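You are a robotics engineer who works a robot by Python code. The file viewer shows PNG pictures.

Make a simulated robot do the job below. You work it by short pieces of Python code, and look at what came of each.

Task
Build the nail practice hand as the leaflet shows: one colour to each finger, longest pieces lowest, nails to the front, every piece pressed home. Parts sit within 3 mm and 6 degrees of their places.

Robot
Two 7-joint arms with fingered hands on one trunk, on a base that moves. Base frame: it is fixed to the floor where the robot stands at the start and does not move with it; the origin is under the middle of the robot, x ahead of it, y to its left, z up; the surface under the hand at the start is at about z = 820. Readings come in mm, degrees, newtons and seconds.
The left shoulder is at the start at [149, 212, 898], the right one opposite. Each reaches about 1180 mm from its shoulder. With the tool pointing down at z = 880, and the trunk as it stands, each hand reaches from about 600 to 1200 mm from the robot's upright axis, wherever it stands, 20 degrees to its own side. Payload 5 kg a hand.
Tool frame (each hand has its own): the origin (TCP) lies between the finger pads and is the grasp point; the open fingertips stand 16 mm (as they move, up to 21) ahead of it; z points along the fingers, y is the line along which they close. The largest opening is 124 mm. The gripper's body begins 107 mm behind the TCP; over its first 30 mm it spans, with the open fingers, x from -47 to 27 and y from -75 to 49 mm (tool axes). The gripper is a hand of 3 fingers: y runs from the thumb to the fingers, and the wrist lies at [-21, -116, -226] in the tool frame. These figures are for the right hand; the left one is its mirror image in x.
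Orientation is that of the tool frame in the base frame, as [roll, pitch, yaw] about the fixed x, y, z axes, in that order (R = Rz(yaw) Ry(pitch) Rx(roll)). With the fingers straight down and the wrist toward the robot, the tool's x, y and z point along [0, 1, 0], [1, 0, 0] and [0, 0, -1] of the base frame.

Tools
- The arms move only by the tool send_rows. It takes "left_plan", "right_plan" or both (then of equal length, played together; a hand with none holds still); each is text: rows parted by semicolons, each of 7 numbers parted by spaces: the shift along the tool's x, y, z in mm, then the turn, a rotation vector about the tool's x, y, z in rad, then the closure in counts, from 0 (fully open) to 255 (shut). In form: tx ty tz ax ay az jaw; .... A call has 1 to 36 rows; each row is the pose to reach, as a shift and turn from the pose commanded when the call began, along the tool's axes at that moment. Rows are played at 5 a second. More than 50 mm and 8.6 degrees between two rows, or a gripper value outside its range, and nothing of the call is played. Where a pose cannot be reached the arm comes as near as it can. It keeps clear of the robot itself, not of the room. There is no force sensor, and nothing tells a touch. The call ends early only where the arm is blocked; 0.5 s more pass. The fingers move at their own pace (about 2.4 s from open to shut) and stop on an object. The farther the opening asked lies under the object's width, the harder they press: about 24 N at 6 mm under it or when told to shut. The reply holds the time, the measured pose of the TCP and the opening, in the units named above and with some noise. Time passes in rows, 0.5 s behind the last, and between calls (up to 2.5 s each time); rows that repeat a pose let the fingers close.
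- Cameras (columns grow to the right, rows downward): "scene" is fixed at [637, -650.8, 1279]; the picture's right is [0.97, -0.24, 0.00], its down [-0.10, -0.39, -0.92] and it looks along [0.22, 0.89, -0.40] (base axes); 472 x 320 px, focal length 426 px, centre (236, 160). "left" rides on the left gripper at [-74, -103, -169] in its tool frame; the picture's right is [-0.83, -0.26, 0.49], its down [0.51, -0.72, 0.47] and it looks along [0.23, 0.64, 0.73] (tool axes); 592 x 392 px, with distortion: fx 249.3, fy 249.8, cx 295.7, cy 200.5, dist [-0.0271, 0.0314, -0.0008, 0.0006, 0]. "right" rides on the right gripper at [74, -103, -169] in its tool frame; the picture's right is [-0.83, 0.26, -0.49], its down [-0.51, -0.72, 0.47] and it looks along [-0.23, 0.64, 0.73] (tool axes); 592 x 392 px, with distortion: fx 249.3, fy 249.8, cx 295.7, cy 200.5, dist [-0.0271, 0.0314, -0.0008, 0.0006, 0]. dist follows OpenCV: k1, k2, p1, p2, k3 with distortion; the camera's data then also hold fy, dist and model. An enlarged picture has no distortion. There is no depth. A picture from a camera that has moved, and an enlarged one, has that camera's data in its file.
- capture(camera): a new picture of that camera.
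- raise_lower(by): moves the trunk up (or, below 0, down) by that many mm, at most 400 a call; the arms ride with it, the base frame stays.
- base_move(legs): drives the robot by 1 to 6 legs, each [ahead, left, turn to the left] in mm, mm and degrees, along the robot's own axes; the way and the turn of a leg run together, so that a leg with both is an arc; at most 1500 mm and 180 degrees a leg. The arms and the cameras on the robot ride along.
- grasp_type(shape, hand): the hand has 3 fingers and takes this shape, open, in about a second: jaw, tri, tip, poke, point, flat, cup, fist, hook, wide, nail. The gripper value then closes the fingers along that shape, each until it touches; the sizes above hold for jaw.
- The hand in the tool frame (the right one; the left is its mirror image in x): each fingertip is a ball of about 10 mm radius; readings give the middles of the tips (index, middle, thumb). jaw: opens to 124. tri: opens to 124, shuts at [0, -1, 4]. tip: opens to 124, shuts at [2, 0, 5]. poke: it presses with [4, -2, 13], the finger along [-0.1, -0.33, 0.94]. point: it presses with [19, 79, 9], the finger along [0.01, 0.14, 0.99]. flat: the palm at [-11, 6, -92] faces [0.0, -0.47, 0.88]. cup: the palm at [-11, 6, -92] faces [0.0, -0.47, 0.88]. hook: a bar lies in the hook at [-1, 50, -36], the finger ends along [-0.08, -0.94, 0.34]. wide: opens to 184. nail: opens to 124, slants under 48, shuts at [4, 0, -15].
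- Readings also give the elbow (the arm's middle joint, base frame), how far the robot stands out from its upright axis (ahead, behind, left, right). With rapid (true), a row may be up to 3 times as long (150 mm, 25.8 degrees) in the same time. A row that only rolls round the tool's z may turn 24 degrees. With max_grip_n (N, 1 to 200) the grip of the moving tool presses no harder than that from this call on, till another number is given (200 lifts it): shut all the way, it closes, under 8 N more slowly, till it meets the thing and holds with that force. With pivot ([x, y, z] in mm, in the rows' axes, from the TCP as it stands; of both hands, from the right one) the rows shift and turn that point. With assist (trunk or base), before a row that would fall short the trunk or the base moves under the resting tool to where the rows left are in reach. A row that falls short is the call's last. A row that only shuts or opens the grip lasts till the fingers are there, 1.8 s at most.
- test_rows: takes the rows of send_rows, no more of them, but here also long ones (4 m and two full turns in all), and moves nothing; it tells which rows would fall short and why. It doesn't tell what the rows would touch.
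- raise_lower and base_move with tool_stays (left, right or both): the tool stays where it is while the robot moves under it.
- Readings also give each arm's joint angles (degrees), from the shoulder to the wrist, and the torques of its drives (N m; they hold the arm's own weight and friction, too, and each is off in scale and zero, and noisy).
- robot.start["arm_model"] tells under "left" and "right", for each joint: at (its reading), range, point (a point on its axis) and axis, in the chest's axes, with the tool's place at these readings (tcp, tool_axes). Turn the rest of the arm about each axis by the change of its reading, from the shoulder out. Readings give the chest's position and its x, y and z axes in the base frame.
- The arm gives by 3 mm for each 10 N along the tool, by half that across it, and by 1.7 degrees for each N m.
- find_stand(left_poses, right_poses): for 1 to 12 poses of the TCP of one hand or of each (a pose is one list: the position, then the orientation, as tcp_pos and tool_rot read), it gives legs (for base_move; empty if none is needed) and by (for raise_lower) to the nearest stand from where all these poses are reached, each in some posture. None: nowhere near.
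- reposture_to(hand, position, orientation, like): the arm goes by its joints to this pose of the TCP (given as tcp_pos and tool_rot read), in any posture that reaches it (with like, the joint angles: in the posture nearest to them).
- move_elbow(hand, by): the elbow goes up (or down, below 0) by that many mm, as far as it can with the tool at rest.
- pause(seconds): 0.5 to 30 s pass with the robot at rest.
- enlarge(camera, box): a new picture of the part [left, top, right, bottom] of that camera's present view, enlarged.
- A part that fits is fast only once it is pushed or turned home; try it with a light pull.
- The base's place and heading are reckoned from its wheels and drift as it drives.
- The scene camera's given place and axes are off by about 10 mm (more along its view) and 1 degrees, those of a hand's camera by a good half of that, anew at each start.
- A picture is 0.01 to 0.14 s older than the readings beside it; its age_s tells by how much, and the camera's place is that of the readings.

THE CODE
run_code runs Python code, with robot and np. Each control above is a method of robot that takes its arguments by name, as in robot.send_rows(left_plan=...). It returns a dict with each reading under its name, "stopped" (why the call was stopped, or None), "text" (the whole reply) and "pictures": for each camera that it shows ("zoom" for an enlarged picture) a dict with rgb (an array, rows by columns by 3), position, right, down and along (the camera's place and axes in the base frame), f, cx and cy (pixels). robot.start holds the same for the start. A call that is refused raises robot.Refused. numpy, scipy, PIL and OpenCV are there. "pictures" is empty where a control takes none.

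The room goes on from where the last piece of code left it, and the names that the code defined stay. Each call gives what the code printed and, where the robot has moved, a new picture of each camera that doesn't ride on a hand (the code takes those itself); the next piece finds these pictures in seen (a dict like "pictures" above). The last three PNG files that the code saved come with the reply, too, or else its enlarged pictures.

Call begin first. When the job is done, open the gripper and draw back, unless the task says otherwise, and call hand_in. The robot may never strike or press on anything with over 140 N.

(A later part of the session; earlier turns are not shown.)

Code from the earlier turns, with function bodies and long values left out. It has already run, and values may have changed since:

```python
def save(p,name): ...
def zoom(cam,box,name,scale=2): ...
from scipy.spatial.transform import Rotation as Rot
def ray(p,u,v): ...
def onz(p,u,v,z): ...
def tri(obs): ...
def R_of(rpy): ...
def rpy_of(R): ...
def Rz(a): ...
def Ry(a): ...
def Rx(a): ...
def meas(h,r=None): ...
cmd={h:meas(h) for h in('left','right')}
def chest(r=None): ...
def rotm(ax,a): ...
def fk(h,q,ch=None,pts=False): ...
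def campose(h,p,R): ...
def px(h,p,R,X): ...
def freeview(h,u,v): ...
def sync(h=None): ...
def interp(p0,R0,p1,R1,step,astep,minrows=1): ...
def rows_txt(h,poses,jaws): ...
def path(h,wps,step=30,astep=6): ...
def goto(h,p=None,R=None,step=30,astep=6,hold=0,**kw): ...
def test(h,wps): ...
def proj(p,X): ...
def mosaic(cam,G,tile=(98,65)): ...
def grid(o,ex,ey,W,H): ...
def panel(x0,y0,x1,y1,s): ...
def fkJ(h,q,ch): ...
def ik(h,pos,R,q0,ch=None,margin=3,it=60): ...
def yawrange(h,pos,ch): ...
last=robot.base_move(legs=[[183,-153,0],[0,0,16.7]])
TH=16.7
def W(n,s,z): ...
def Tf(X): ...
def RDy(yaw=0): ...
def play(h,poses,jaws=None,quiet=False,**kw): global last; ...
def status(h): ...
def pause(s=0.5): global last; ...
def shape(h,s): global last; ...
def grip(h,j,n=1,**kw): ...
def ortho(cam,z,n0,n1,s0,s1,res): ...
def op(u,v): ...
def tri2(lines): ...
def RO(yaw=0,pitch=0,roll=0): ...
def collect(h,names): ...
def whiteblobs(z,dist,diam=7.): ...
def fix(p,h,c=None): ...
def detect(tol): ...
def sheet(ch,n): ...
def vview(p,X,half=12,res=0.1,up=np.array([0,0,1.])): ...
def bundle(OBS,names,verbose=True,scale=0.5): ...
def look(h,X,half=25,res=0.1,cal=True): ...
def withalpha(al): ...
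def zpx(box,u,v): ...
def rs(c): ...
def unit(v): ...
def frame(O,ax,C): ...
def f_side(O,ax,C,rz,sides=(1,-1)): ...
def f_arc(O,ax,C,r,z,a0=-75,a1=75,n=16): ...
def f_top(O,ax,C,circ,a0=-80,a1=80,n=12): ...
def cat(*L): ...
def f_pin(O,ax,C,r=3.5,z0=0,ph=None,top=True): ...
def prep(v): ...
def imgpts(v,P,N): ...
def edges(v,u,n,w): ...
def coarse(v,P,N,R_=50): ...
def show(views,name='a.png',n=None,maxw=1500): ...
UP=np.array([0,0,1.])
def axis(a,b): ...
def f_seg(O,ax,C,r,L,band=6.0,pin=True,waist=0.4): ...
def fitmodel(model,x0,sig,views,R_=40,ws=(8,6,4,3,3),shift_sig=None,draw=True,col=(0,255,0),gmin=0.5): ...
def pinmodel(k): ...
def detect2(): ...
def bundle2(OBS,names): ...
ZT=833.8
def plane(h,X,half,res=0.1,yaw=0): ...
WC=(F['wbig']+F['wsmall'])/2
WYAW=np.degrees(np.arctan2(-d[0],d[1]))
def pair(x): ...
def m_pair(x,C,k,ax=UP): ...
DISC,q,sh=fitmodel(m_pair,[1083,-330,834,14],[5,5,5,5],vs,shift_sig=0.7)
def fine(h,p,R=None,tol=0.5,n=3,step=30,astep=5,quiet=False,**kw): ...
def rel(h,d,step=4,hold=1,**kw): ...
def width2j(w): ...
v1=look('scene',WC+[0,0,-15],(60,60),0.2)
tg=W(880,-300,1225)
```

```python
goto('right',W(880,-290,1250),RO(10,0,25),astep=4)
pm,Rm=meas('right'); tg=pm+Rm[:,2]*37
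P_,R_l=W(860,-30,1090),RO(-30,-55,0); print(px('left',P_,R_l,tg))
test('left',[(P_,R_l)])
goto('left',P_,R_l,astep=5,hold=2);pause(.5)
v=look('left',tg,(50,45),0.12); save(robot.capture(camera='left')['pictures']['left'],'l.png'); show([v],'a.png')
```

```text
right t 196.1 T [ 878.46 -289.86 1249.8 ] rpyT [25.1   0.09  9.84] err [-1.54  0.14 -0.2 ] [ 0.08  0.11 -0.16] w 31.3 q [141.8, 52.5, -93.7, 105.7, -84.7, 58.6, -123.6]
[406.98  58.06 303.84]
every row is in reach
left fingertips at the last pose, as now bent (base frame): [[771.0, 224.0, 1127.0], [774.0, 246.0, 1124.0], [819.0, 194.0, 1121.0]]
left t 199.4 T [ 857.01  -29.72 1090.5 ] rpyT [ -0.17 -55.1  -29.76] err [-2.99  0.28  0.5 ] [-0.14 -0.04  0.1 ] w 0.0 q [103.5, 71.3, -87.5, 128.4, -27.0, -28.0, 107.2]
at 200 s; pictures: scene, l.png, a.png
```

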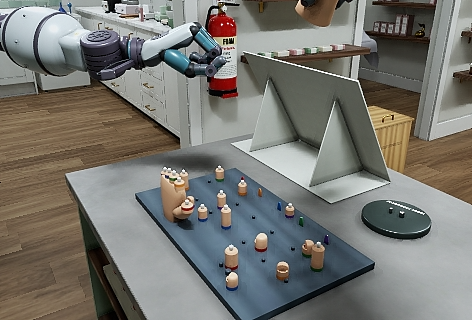

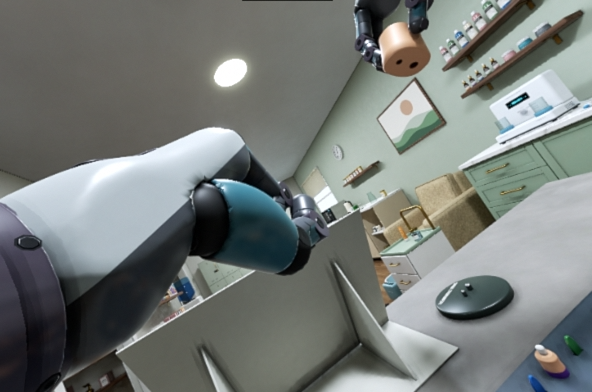

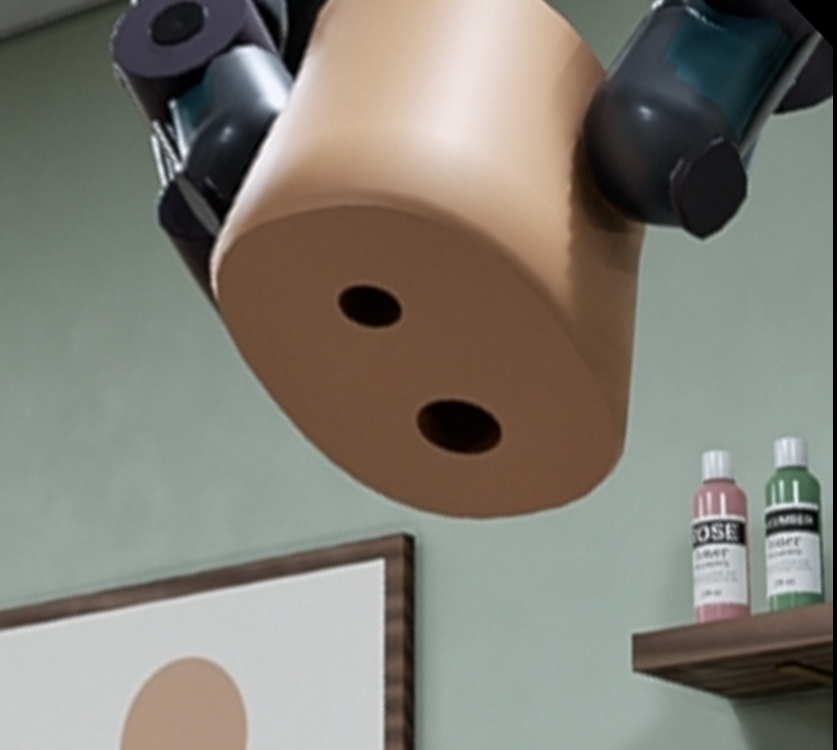

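```python
LOBS=(W(915,-60,1010),RO(-20,-25,0))
for z in(835,880,980,1060): print(px('left',*LOBS,W(1081,-330,z)))
goto('left',*LOBS,astep=5)
DY=DISC[3]; DC=W(*DISC[:3])
play('right',path('right',[(W(980,-330,1100),RO(DY)),(W(1080.6,-329.6,1020),RO(DY)),(W(1080.6,-329.6,925),RO(DY))],step=15,astep=4)); pause(.5)
print(last['right_grip_width'],last['right_fingertips'])
vs=[look(h,DC+[0,0,55],(48,62),0.15) for h in('scene','left','right')]; show(vs,'a.png')
```

```text
[433.01 176.99 450.12]
[424.23 157.06 432.52]
[401.91 106.37 393.4 ]
[380.57  57.94 362.11]
left t 201.8 T [ 915.85  -61.16 1012.9 ] rpyT [ -0.  -25.  -20.1] err [ 0.85 -1.16  2.9 ] [-0.  -0.  -0.1] w 0.0 q [127.4, 54.8, -108.3, 118.8, 27.9, -42.7, 76.7]
right t 208.2 T [1080.64 -328.28  924.7 ] rpyT [-0.2 -0.2 15.8] err [ 0.04  1.32 -0.3 ] [-0.14 -0.25 -0.  ] w 30.7 q [121.1, 34.1, -106.3, 76.1, -105.7, 44.7, -143.0]
30.7 [[12.1, 25.1, 4.5], [-12.0, 24.1, 5.1], [1.4, -28.4, 2.9]]
at 209 s; pictures: scene, a.png
```

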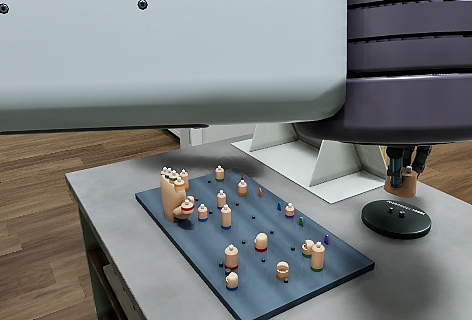

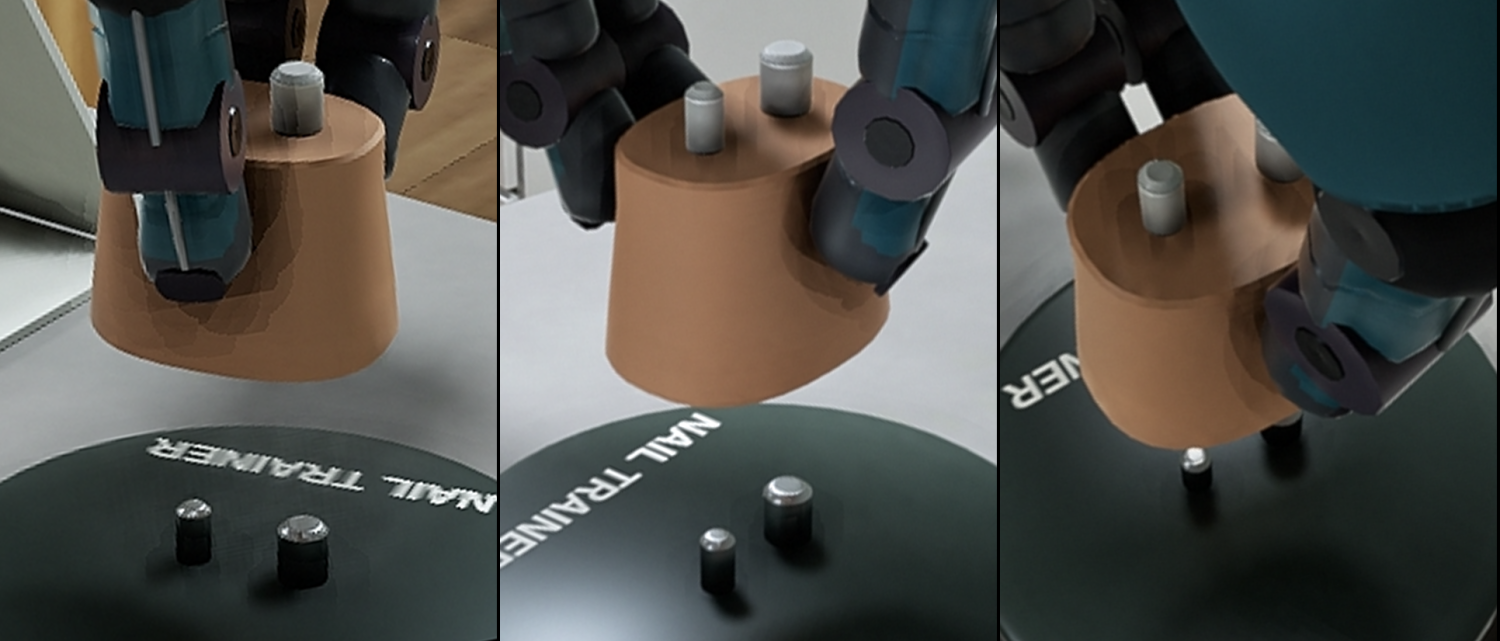

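```python
e0=last['right_elbow']; last=robot.move_elbow(hand='right',by=90); print(e0,last['right_elbow']); pause(.5); status('right')
def Rpose(yaw,ta,tb):
    ax=axis(ta,tb); k=np.cross(UP,ax); return Rot.from_rotvec(k/max(np.linalg.norm(k),1e-12)*np.arcsin(np.linalg.norm(k))).as_matrix()@Rz(TH+yaw)
TT=np.radians(np.arange(0,360,1.0))
def sup(a,b,p): # outline in the part's frame: x = front (b), y = left (a)
    return np.c_[b*np.sign(np.cos(TT))*np.abs(np.cos(TT))**(2/p),a*np.sign(np.sin(TT))*np.abs(np.sin(TT))**(2/p)]
def supp(a,b,p,d):
    q=p/(p-1); w=np.abs(d)*[b,a]; s=(w**q).sum()**(1/q); return np.sign(d)*[b,a]*(w/s)**(q-1)
def f_loft(O,R,C,levels,p,bottom=None,top=None):
    P=[];N=[];c=R.T@(C-O)
    for z,a,b in levels:
        v=unit(c[:2])
        for k in(1,-1):
            d=k*np.array([-v[1],v[0]]); x=supp(a,b,p,d); v2=unit(c[:2]-x); d=k*np.array([-v2[1],v2[0]]); x=supp(a,b,p,d)
            P.append(O+R@np.r_[x,z]);N.append(R@np.r_[d,0])
    for lv,angs in((bottom,np.linspace(-70,70,24)),(top,np.linspace(110,250,16))):
        if lv is None: continue
        z,a,b=lv; a0=np.arctan2(c[1],c[0])
        for t in np.radians(angs)+a0:
            d=np.array([np.cos(t),np.sin(t)]); x=O+R@np.r_[supp(a,b,p,d),z]; P.append(x);N.append(unit(np.cross(R@np.array([-d[1],d[0],0]),x-C)))
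    return P,N
def m_wrist(x,C,k):
    O=W(*x[:3]);R=Rpose(*x[3:6]);ax=R[:,2]; a0,b0,a1,b1,p=x[6:11]
    lv=[(z,a0+(a1-a0)*z/44,b0+(b1-b0)*z/44) for z in np.linspace(4,40,10)]
    return cat(f_loft(O,R,C,lv,p,(0,a0,b0),(44,a1-.5,b1-.5)),f_pin(O-R[:,1]*11.5,ax,C,5,44,12),f_pin(O+R[:,1]*11.5,ax,C,3.5,44,12))
def register(v,model,R_=25,col=(0,255,255)):
    x,q,sh=fitmodel(lambda x,C,k:model(C),[0],[1],[v],R_=R_,shift_sig=10,col=col); v['cx']+=sh[0][0]*v_scale(v)*10;v['cy']+=sh[0][1]*10; return q[0],sh[0]
def v_scale(v): return 1
def wrist_views():
    zc=meas('right')[0][2]-37
    vs=[look(h,np.r_[DC[:2],(835+zc+56)/2],(42,(zc+56-835)/2+12),0.12) for h in('scene','left','right')]
    print([register(v,lambda C:m_pair(DISC,C,0)) for v in vs[:2]]); return vs
vs=wrist_views(); pm=Tf(meas('right')[0])
xw,q,sh=fitmodel(m_wrist,[pm[0],pm[1],pm[2]-36.6,DY,0,0,31,22,27,19,2.6],[3,3,3,3,3,3,2,2,1,1,.4],vs[:2]); print(xw,q,DISC)
show(vs,'a.png')
```

```text
[785.6, -429.9, 1249.5] [786.3, -420.4, 1277.2]
right t 210.4 T [1080.67 -328.18  923.5 ] rpyT [-0.2 -0.2 15.8] err [ 0.07  1.42 -1.5 ] [-0.14 -0.25 -0.  ] w 30.7 q [126.2, 32.5, -115.2, 76.1, -101.1, 40.0, -141.2]
[(0.79, array([-0.1 , -0.47])), (0.96, array([0.75, 0.22]))]
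[1080.73 -327.78  886.9    12.64   -0.02    0.12   29.28   21.2    27.11   18.32    2.5 ] [0.48, 0.67] [1080.62 -329.64  834.68   15.8 ]
at 210 s; pictures: scene, a.png
```

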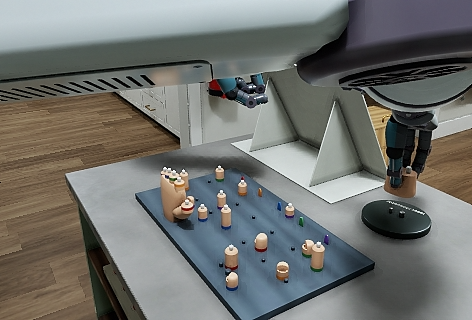

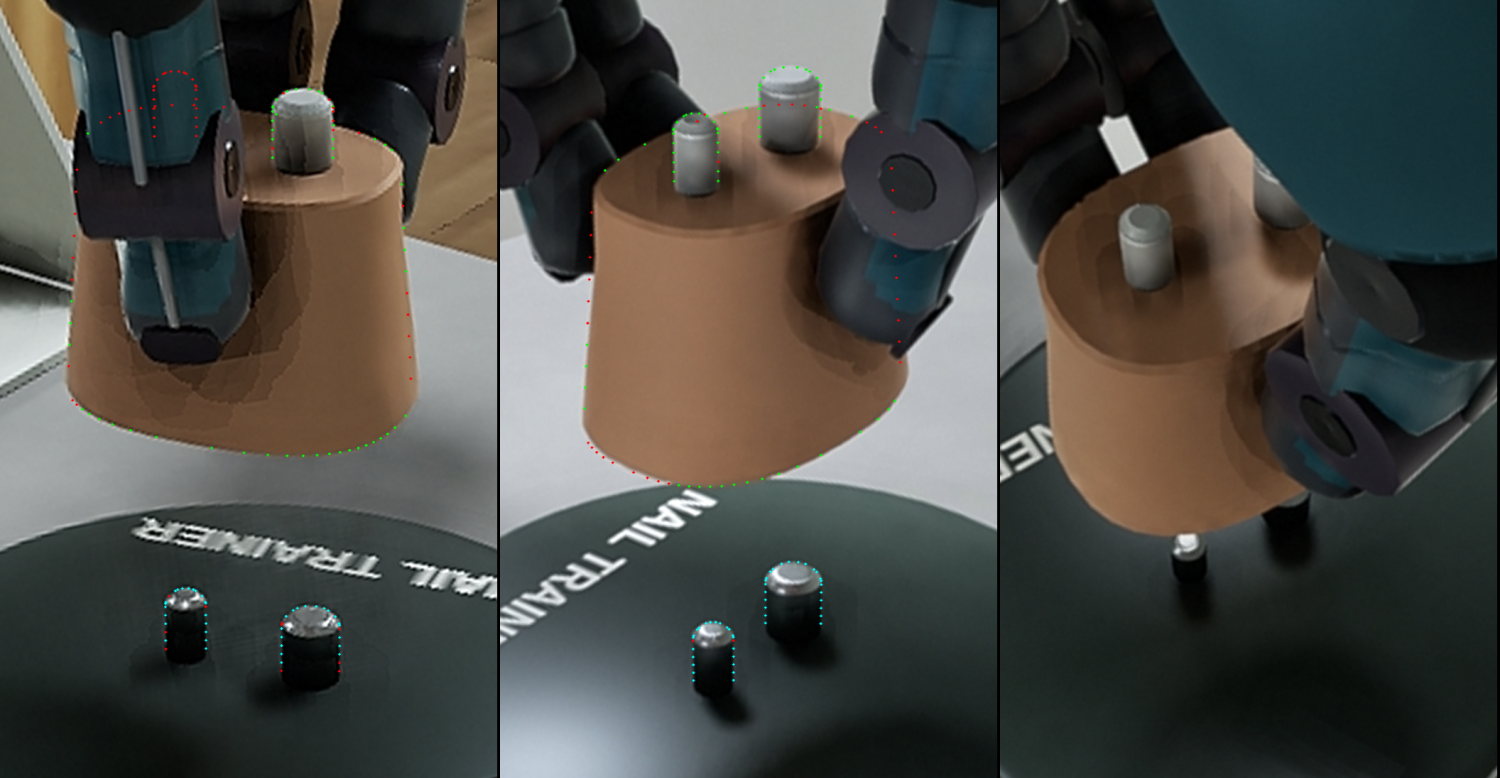

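```python
def m_wrist(x,C,k):
    O=W(*x[:3]);R=Rpose(*x[3:6]);ax=R[:,2]; a0,b0,a1,b1,p,off=x[6:12]
    lv=[(z,a0+(a1-a0)*z/44,b0+(b1-b0)*z/44) for z in np.linspace(4,40,10)]
    return cat(f_loft(O+R[:,1]*off,R,C,lv,p,(0,a0,b0),(44,a1-.5,b1-.5)),f_pin(O-R[:,1]*11.5,ax,C,5,44,12),f_pin(O+R[:,1]*11.5,ax,C,3.5,44,12))
for v in vs: v.pop('ov',None)
xw,q,sh=fitmodel(m_wrist,[*xw[:6],29.5,21,27,18.5,2.6,-0.5],[3,3,3,3,3,3,2,2,1,1,.4,.3],vs[:2],R_=0,ws=(10,8,6,4,3,3)); print(xw,q,DISC)
show(vs[:2],'a.png')
```

```text
[1080.64 -327.64  886.96   12.99   -0.03    0.1    29.1    21.19   26.69   18.36    2.54   -0.36] [0.51, 0.69] [1080.62 -329.64  834.68   15.8 ]
at 210 s; pictures: a.png
```

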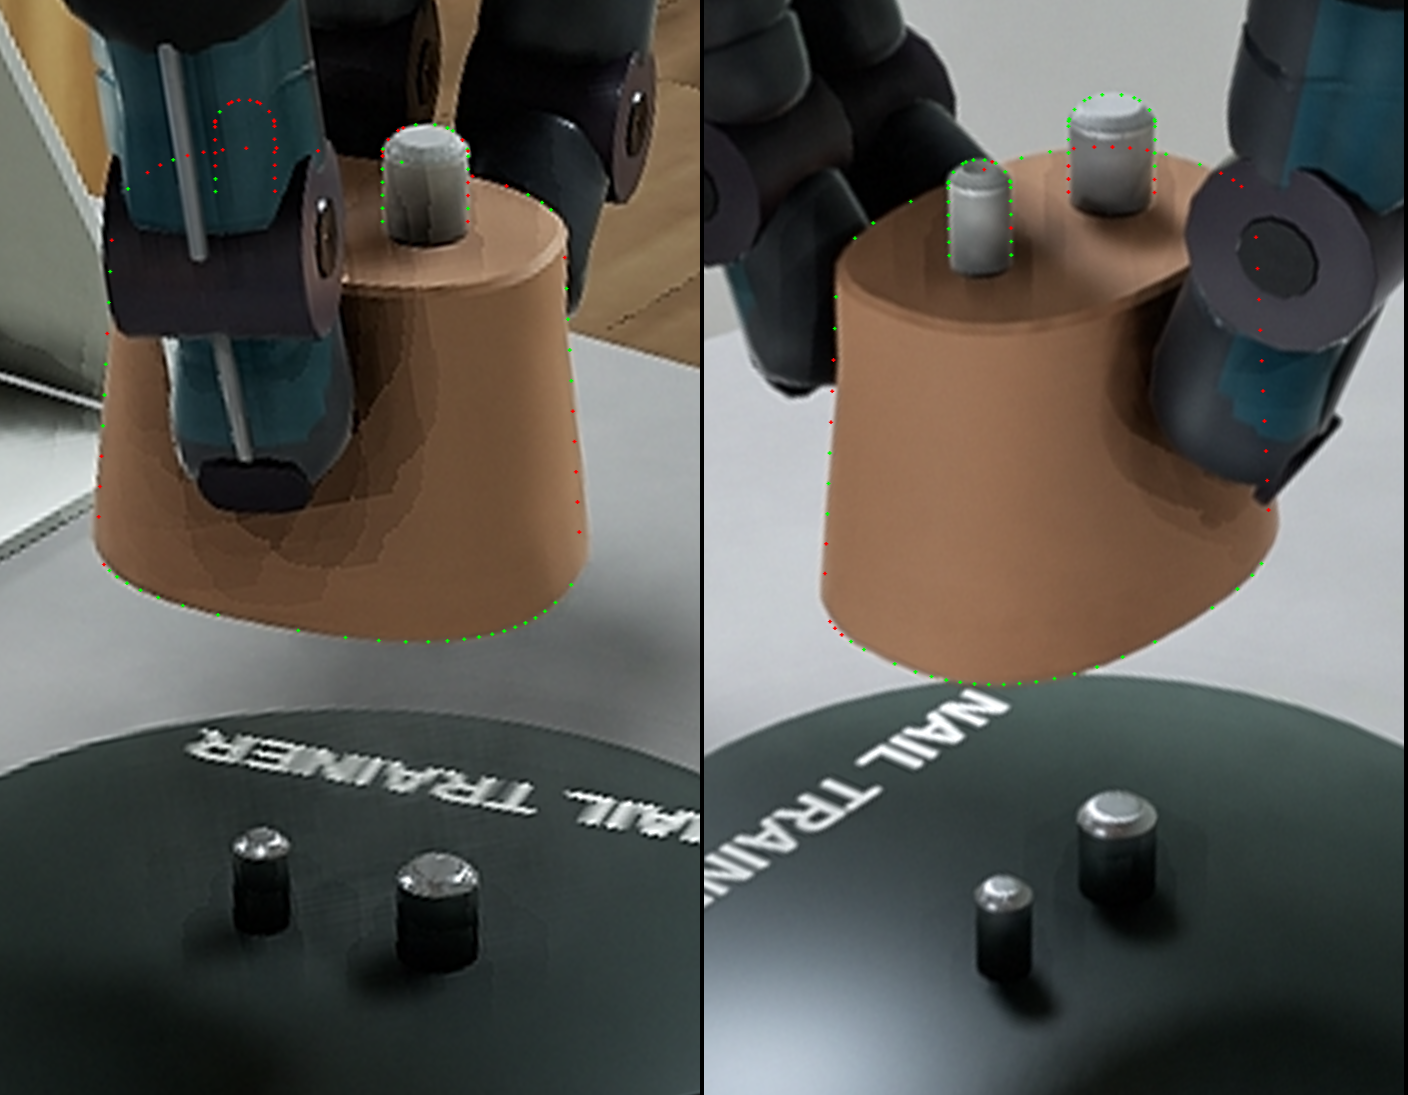

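```python
def correct(h,cur_p,cur_R,tgt_p,tgt_R,step=4,astep=2,hold=2,quiet=True):
    "move the tool so that the held part goes from cur to tgt"
    dR=tgt_R@cur_R.T; p,R=cmd[h]; pm,Rm=meas(h)
    return goto(h,p+(tgt_p+dR@(pm-cur_p)-pm),dR@R,step=step,astep=astep,hold=hold,quiet=quiet)
WS=xw[6:].copy()
def wrist_fit(x0):
    vs=wrist_views(); x,q,sh=fitmodel(m_wrist,[*x0,*WS],[3,3,3,3,2,2]+[.01]*6,vs[:2],R_=20); print('fit',x[:6],q,'off',x[:4]-DISC); return x[:6],vs
correct('right',W(*xw[:3]),Rpose(xw[3],0,0),DC+[0,0,30],Rpose(DY,0,0)); pause(.5); status('right')
x1,vs=wrist_fit([*Tf(DC+[0,0,30]),DY,0,0]); show(vs,'a.png')
```

```text
right t 212.7 T [1080.68 -331.63  902.9 ] rpyT [-0.1  0.1 18.8] err [ 0.08 -0.03  0.18] [-0.13  0.06  0.18] w 30.7 q [124.2, 32.7, -114.6, 74.8, -99.5, 38.0, -146.3]
[(0.81, array([-0.04, -0.47])), (0.79, array([0.81, 0.21]))]
fit [1080.81 -331.49  865.95   16.11    0.18    0.42] [0.48, 0.69] off [ 0.19 -1.85 31.27  0.31]
at 213 s; pictures: scene, a.png
```

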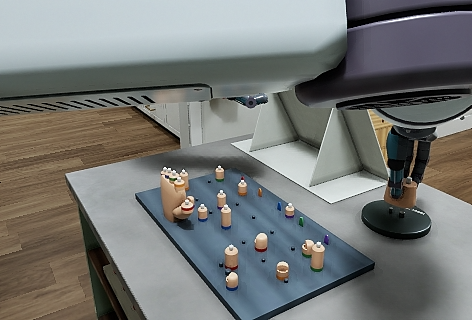

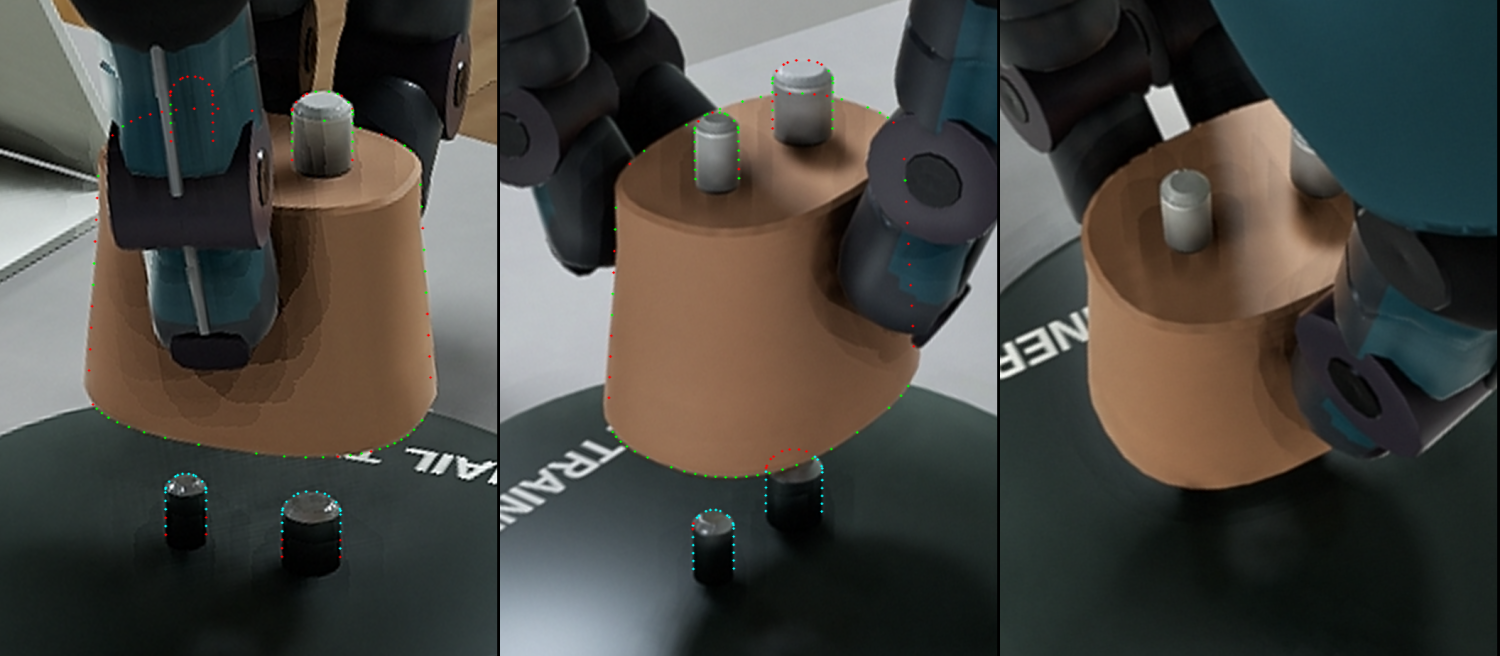

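```python
REG={'scene':np.array([-0.07,-0.47])*0.12*10,'left':np.array([0.8,0.21])*0.12*10}  # mm in the view plane
def shifted(v,h=None):
    res=np.linalg.norm(v['X']-v['position'])/v['f'] if 'X' in v else 0.12
    s=REG[v['h']]/res; v['cx']+=s[0];v['cy']+=s[1]; return v
def wrist_fit(x0):
    zc=x0[2]; vs=[shifted(look(h,np.r_[DC[:2],zc+22],(42,45),0.12)) for h in('scene','left')]
    x,q,sh=fitmodel(m_wrist,[*x0,*WS],[3,3,3,3,2,2]+[.01]*6,vs,R_=25); print('fit',x[:6],q,'off',x[:4]-DISC,'tcp',Tf(meas('right')[0]),'cmd',Tf(cmd['right'][0])); return x[:6],vs
x=x1
for it in range(5):
    tgt=DC+[0,0,15]
    correct('right',W(*x[:3]),Rpose(x[3],0,0),tgt,Rpose(x[3],0,0),step=3); pause(.5)
    x,vs=wrist_fit([*Tf(tgt),DY,0,0])
    if np.linalg.norm(x[:2]-DISC[:2])<0.4: break
show(vs,'a.png')
```

```text
fit [1079.92 -328.49  849.94   16.32    0.41    0.47] [0.39, 0.76] off [-0.71  1.14 15.26  0.52] tcp [1080.02 -328.62  887.1 ] cmd [1080.42 -329.75  886.45]
fit [1080.71 -330.83  849.23   16.34    0.41    0.46] [0.44, 0.75] off [ 0.09 -1.19 14.55  0.54] tcp [1081.08 -329.25  886.6 ] cmd [1081.12 -330.9   886.19]
fit [1080.59 -329.44  848.81   16.17    0.26    0.41] [0.43, 0.74] off [-0.03  0.2  14.13  0.36] tcp [1080.45 -329.27  886.5 ] cmd [1081.03 -329.71  886.63]
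at 218 s; pictures: scene, a.png
```

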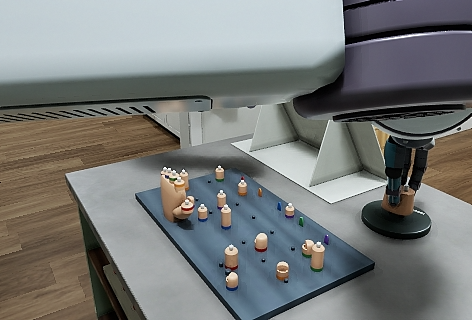

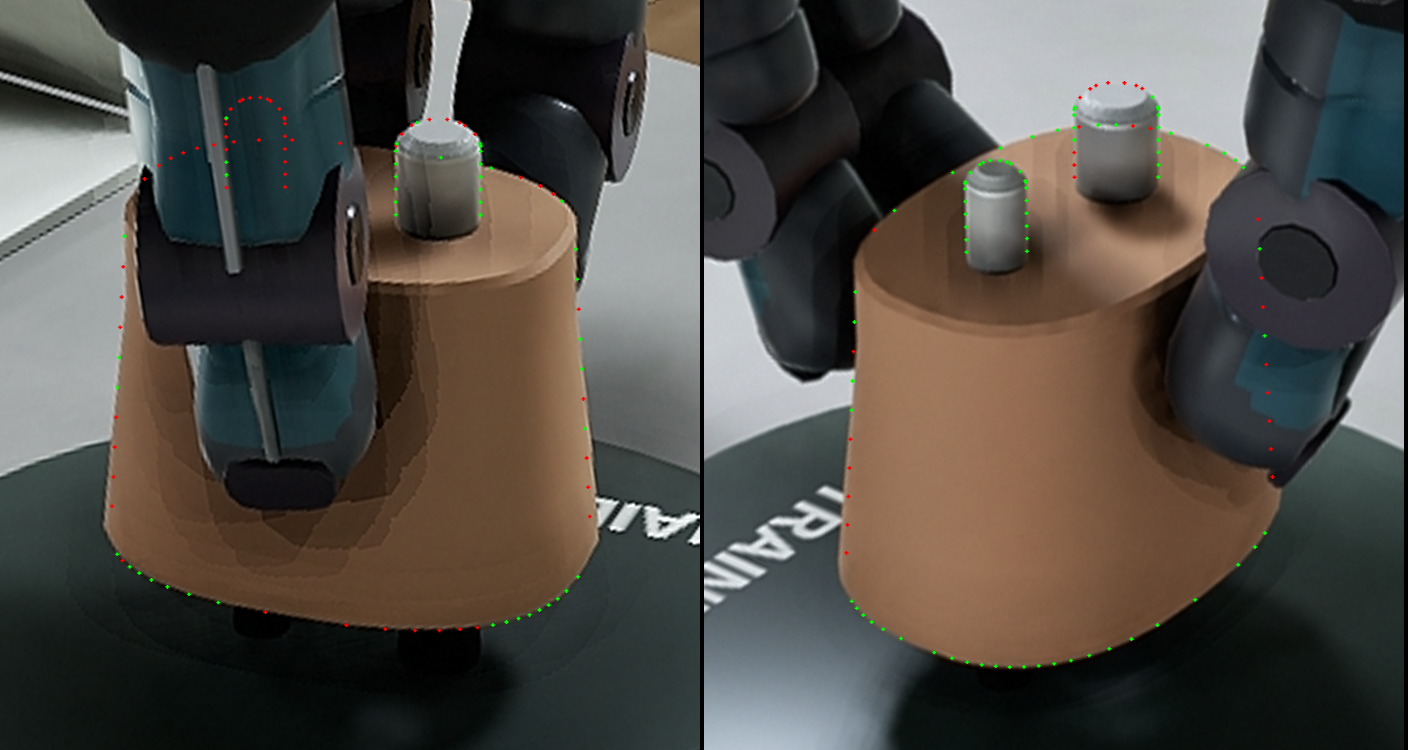

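```python
def tq(h='right'): return np.array(last[h+'_joint torques'])
print(tq())
for dz in(5,5):
    rel('right',(0,0,-dz),step=1.25,quiet=True); pause(.5)
    x,vs=wrist_fit([*x[:2],x[2]-dz*0.8,*x[3:6]]); print(tq(),last['right_fingertips'])
    if x[2]>845.5: break
show(vs,'a.png')
```

```text
[42.8  -0.4  18.44 -1.79 -0.14 -0.5   0.51]
fit [1080.82 -329.85  845.32   17.98    0.07    0.23] [0.44, 0.74] off [ 0.2  -0.21 10.64  2.18] tcp [1081.09 -329.56  883.6 ] cmd [1081.03 -329.71  881.63]
[42.14 -0.1  18.11 -1.04 -0.23 -0.37  0.54] [[14.2, 24.8, 5.1], [-12.0, 24.1, 5.1], [-0.2, -27.6, 3.2]]
fit [1080.72 -329.19  840.16   16.8     0.32    0.28] [0.39, 0.77] off [0.1  0.45 5.48 0.99] tcp [1082.05 -329.85  877.9 ] cmd [1081.03 -329.71  876.63]
[42.57 -0.75 18.82 -1.09 -0.17 -0.74  0.56] [[12.8, 24.8, 4.9], [-12.0, 24.1, 5.1], [1.2, -27.6, 3.9]]
at 221 s; pictures: scene, a.png
```

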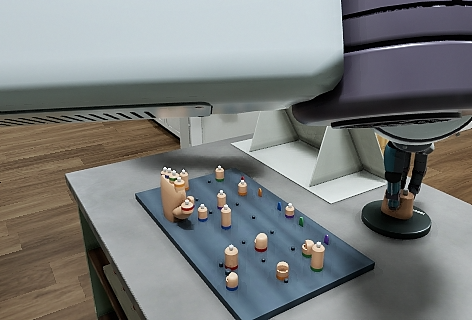

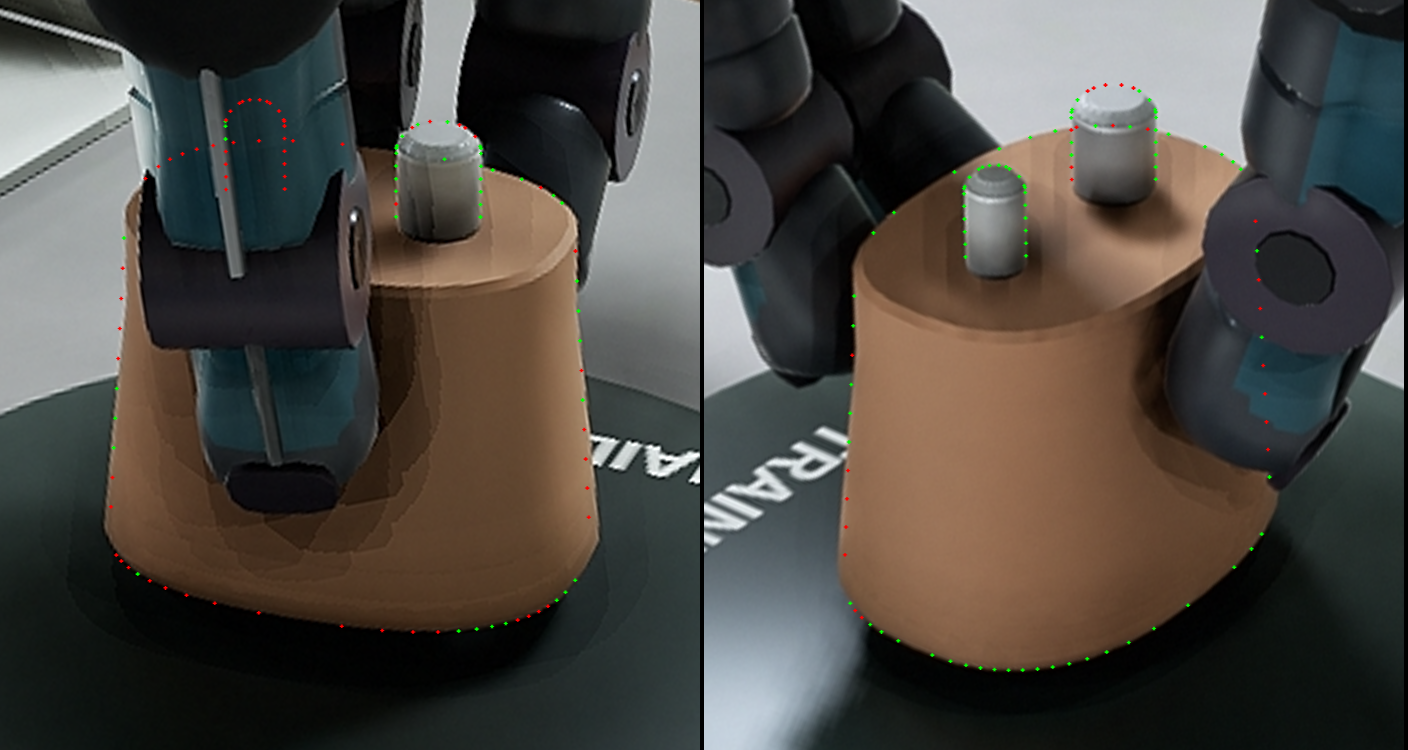

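```python
def force(t0,h='right'):
    p,Rt,J,P=fkJ(h,last[h+'_joint angles'],chest()); Jv=J[:3]*180/np.pi/1000
    return Tf(-np.linalg.lstsq(Jv.T[:5],(tq(h)-t0)[:5],rcond=None)[0])
T0=np.array([42.8,-0.4,18.44,-1.79,-0.14,-0.5,0.51])
for dz in(3,3,2,2):
    rel('right',(0,0,-dz),step=1,quiet=True); pause(.5)
    x,vs=wrist_fit([*x[:2],max(834.7,x[2]-dz*0.6),*x[3:6]]); print(tq(),force(T0),last['right_fingertips'])
show(vs,'a.png')
```

```text
fit [1080.66 -329.31  836.47   16.46   -0.24    0.55] [0.35, 0.8] off [0.04 0.33 1.79 0.66] tcp [1080.57 -329.93  874.4 ] cmd [1081.03 -329.71  873.63]
[42.34 -1.52 18.29 -0.38  0.04 -0.61  0.61] [ 2.2  -1.02 -0.21] [[12.8, 24.8, 4.9], [-12.0, 24.1, 5.1], [1.2, -27.6, 3.9]]
fit [1080.54 -329.41  834.52   16.19   -0.14   -0.07] [0.41, 0.8] off [-0.08  0.23 -0.16  0.39] tcp [1081.83 -329.89  871.6 ] cmd [1081.03 -329.71  870.63]
[40.1   0.55 15.82 -0.86 -0.13  0.31  0.47] [3.46 1.64 1.94] [[12.8, 24.8, 4.9], [-12.0, 24.1, 5.1], [1.2, -27.6, 3.9]]
fit [1082.98 -328.42  837.35   16.49   -0.31   -0.04] [0.22, 0.72] off [2.36 1.22 2.67 0.69] tcp [1082.12 -329.98  871.3 ] cmd [1081.03 -329.71  868.63]
[37.4  -1.13 15.42 -0.02  0.2   0.16  0.49] [ 2.06 -0.62  5.4 ] [[12.8, 24.8, 4.9], [-13.0, 23.7, 4.8], [1.7, -27.5, 2.9]]
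fit [1082.9  -328.7   837.51   16.73   -0.27    0.38] [0.21, 0.69] off [2.28 0.93 2.83 0.92] tcp [1082.27 -329.81  871.1 ] cmd [1081.03 -329.71  866.63]
[35.24 -1.32 13.87  0.31  0.15  0.44  0.62] [ 1.92 -0.73  8.08] [[12.8, 24.8, 4.9], [-13.0, 23.7, 4.8], [1.7, -27.5, 2.9]]
at 227 s; pictures: scene, a.png
```

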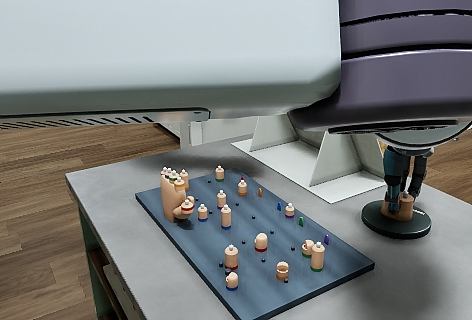

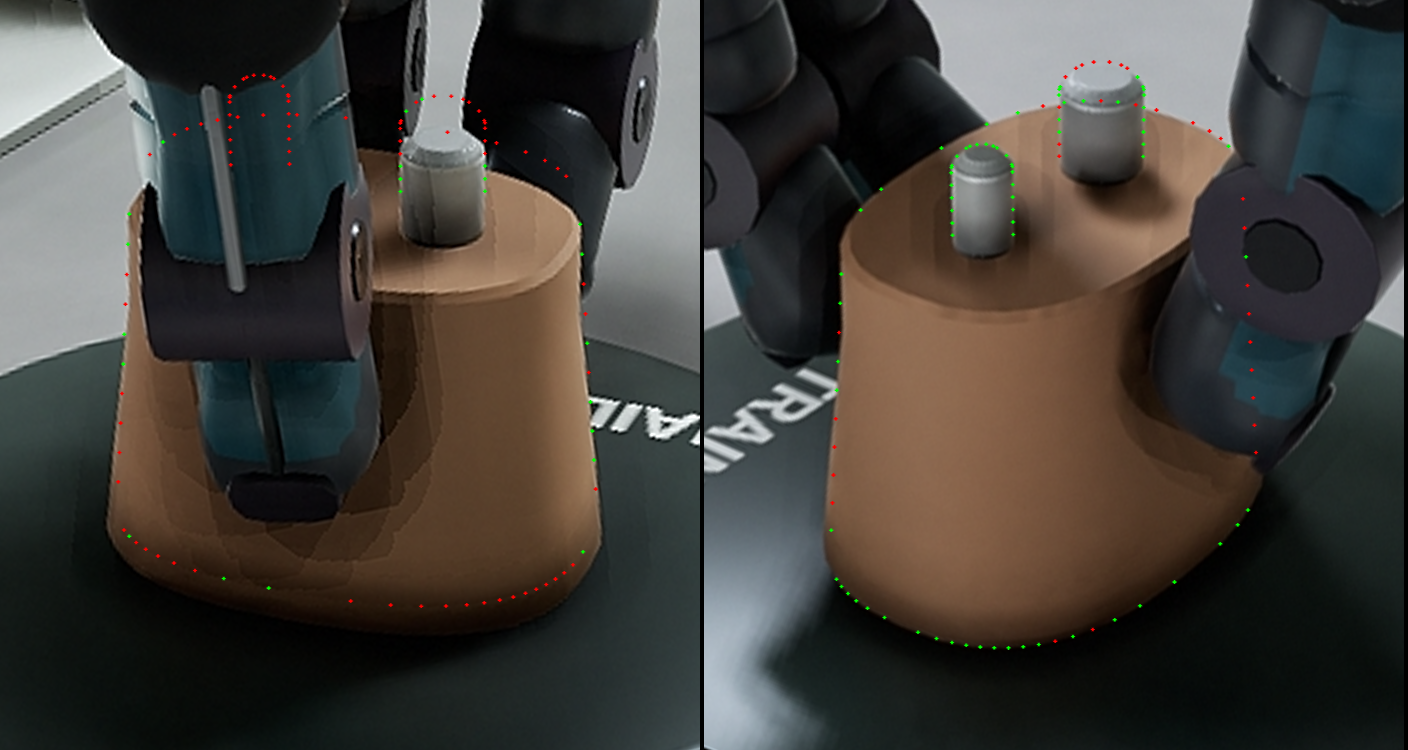

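```python
def wrist_fit(x0,R_=8):
    zc=x0[2]; vs=[shifted(look(h,np.r_[DC[:2],857],(72,55),0.12)) for h in('scene','left')]
    x,q,sh=fitmodel(m_wrist,[*x0,*WS],[3,3,3,3,2,2]+[.01]*6,vs,R_=R_); print('fit',x[:6],q,'off',x[:4]-DISC,'tcp',Tf(meas('right')[0]),'cmd',Tf(cmd['right'][0]),'F',force(T0)); return x[:6],vs
x0=[*DISC,0,0]
rel('right',(0,0,-4),step=1,quiet=True); pause(.5); x,vs=wrist_fit(x0); print(last['right_fingertips'])
rel('right',(0,0,7),step=1.5,quiet=True); pause(.5); x,vsA=wrist_fit(x0)
for i in range(2):
    rel('right',(0,0,2),step=1,quiet=True); pause(.5); x,vsB=wrist_fit(x,R_=15)
show([v['rgb'] for v in vsA+vsB],'a.png',2)
```

```text
fit [1082.49 -328.79  834.17   15.25   -0.74    0.09] [0.52, 0.17] off [ 1.87  0.85 -0.51 -0.55] tcp [1082.48 -330.5   871.2 ] cmd [1081.03 -329.71  862.63] F [ 1.7  -1.48 12.14]
[[13.2, 23.9, 4.3], [-13.2, 23.9, 4.3], [1.7, -27.5, 2.9]]
fit [1081.3  -329.51  835.07   16.12   -0.79   -0.17] [0.53, 0.19] off [0.68 0.12 0.39 0.32] tcp [1082.55 -330.63  871.6 ] cmd [1081.03 -329.71  869.63] F [ 1.62 -0.68  4.31]
fit [1083.13 -328.02  837.18   16.36   -0.3    -0.12] [0.31, 0.65] off [2.51 1.62 2.5  0.55] tcp [1082.26 -330.54  871.6 ] cmd [1081.03 -329.71  871.63] F [-0.1   2.08  0.35]
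fit [1082.03 -329.01  836.66   16.57   -0.21    0.26] [0.32, 0.68] off [1.41 0.63 1.98 0.77] tcp [1082.17 -330.51  871.8 ] cmd [1081.03 -329.71  873.63] F [-0.86  0.15 -3.09]
at 233 s; pictures: scene, a.png
```

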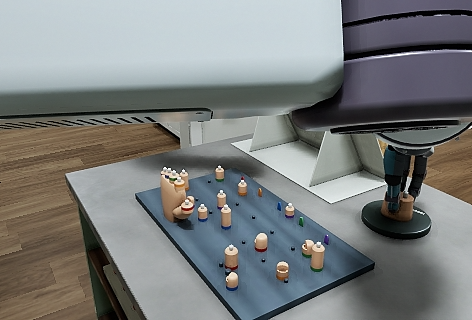

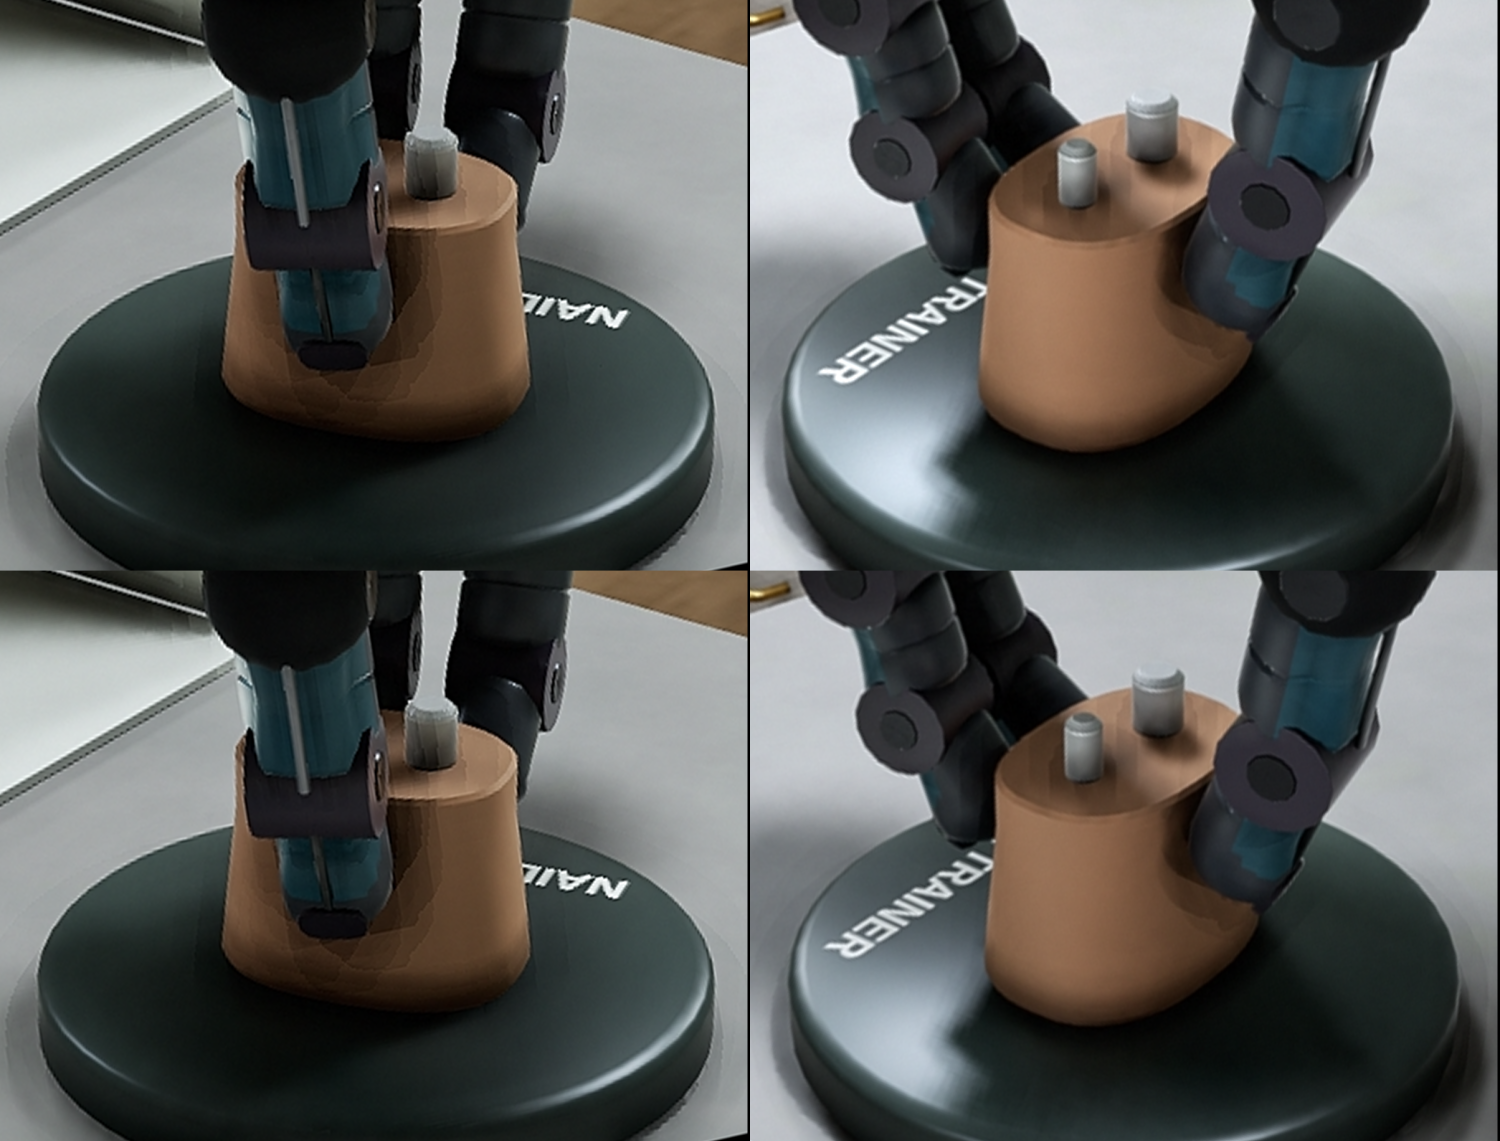

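```python
rel('right',(0,0,-2),step=1,quiet=True)
grip('right',width2j(64),2); print(last['right_grip_width'])
rel('right',(0,0,60),step=8,quiet=True); goto('right',W(1000,-400,1040),RO(0),step=20); pause(.5)
def m_wfix(x,C,k): return m_wrist([*x[:4],0,0,*WS],C,k)
vs=[look(h,np.r_[DC[:2],865],(45,45),0.1) for h in('scene','left','right')]
WR,q,sh=fitmodel(m_wfix,DISC,[3,3,3,3],vs,shift_sig=0.6); print(WR,q,sh,DISC); show(vs,'a.png')
LPARK=(W(740,190,1150),RO(0))
goto('left',*LPARK,step=25)
goto('right',W(720,-200,1040),RO(0),step=25); pause(.5)
PC=W(700.4,-102.7,ZT)
show([look('scene',PC+[0,0,52],(70,65),0.15),look('right',PC+[0,0,60],(80,65),0.15)],'b.png')
```

```text
61.5
right t 239.2 T [ 999.82 -402.8  1039.4 ] rpyT [0.1 0.2 0.1] err [-0.18 -2.8  -0.6 ] [0.1 0.2 0.1] w 61.6 q [139.9, 44.5, -116.9, 95.3, -107.4, 54.9, -120.3]
[1081.64 -329.59  835.87   16.52] [0.78, 0.76, 0.69] [[-0.48  0.7 ]
 [-0.7  -0.29]
 [ 0.58  0.22]] [1080.62 -329.64  834.68   15.8 ]
left t 243.0 T [ 739.43  190.87 1149.9 ] rpyT [-0.2 -0.1 -0.1] err [-0.57  0.87 -0.1 ] [-0.2 -0.1 -0.1] w 0.0 q [144.9, 82.1, -98.1, 126.0, 78.4, -75.7, 44.8]
right t 246.3 T [ 718.78 -197.79 1039.8 ] rpyT [-0.1 -0.2  0. ] err [-1.22  2.21 -0.2 ] [-0.1 -0.2  0. ] w 61.6 q [143.9, 34.1, -112.1, 132.9, -116.4, 76.8, -75.7]
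at 247 s; pictures: scene, a.png, b.png
```

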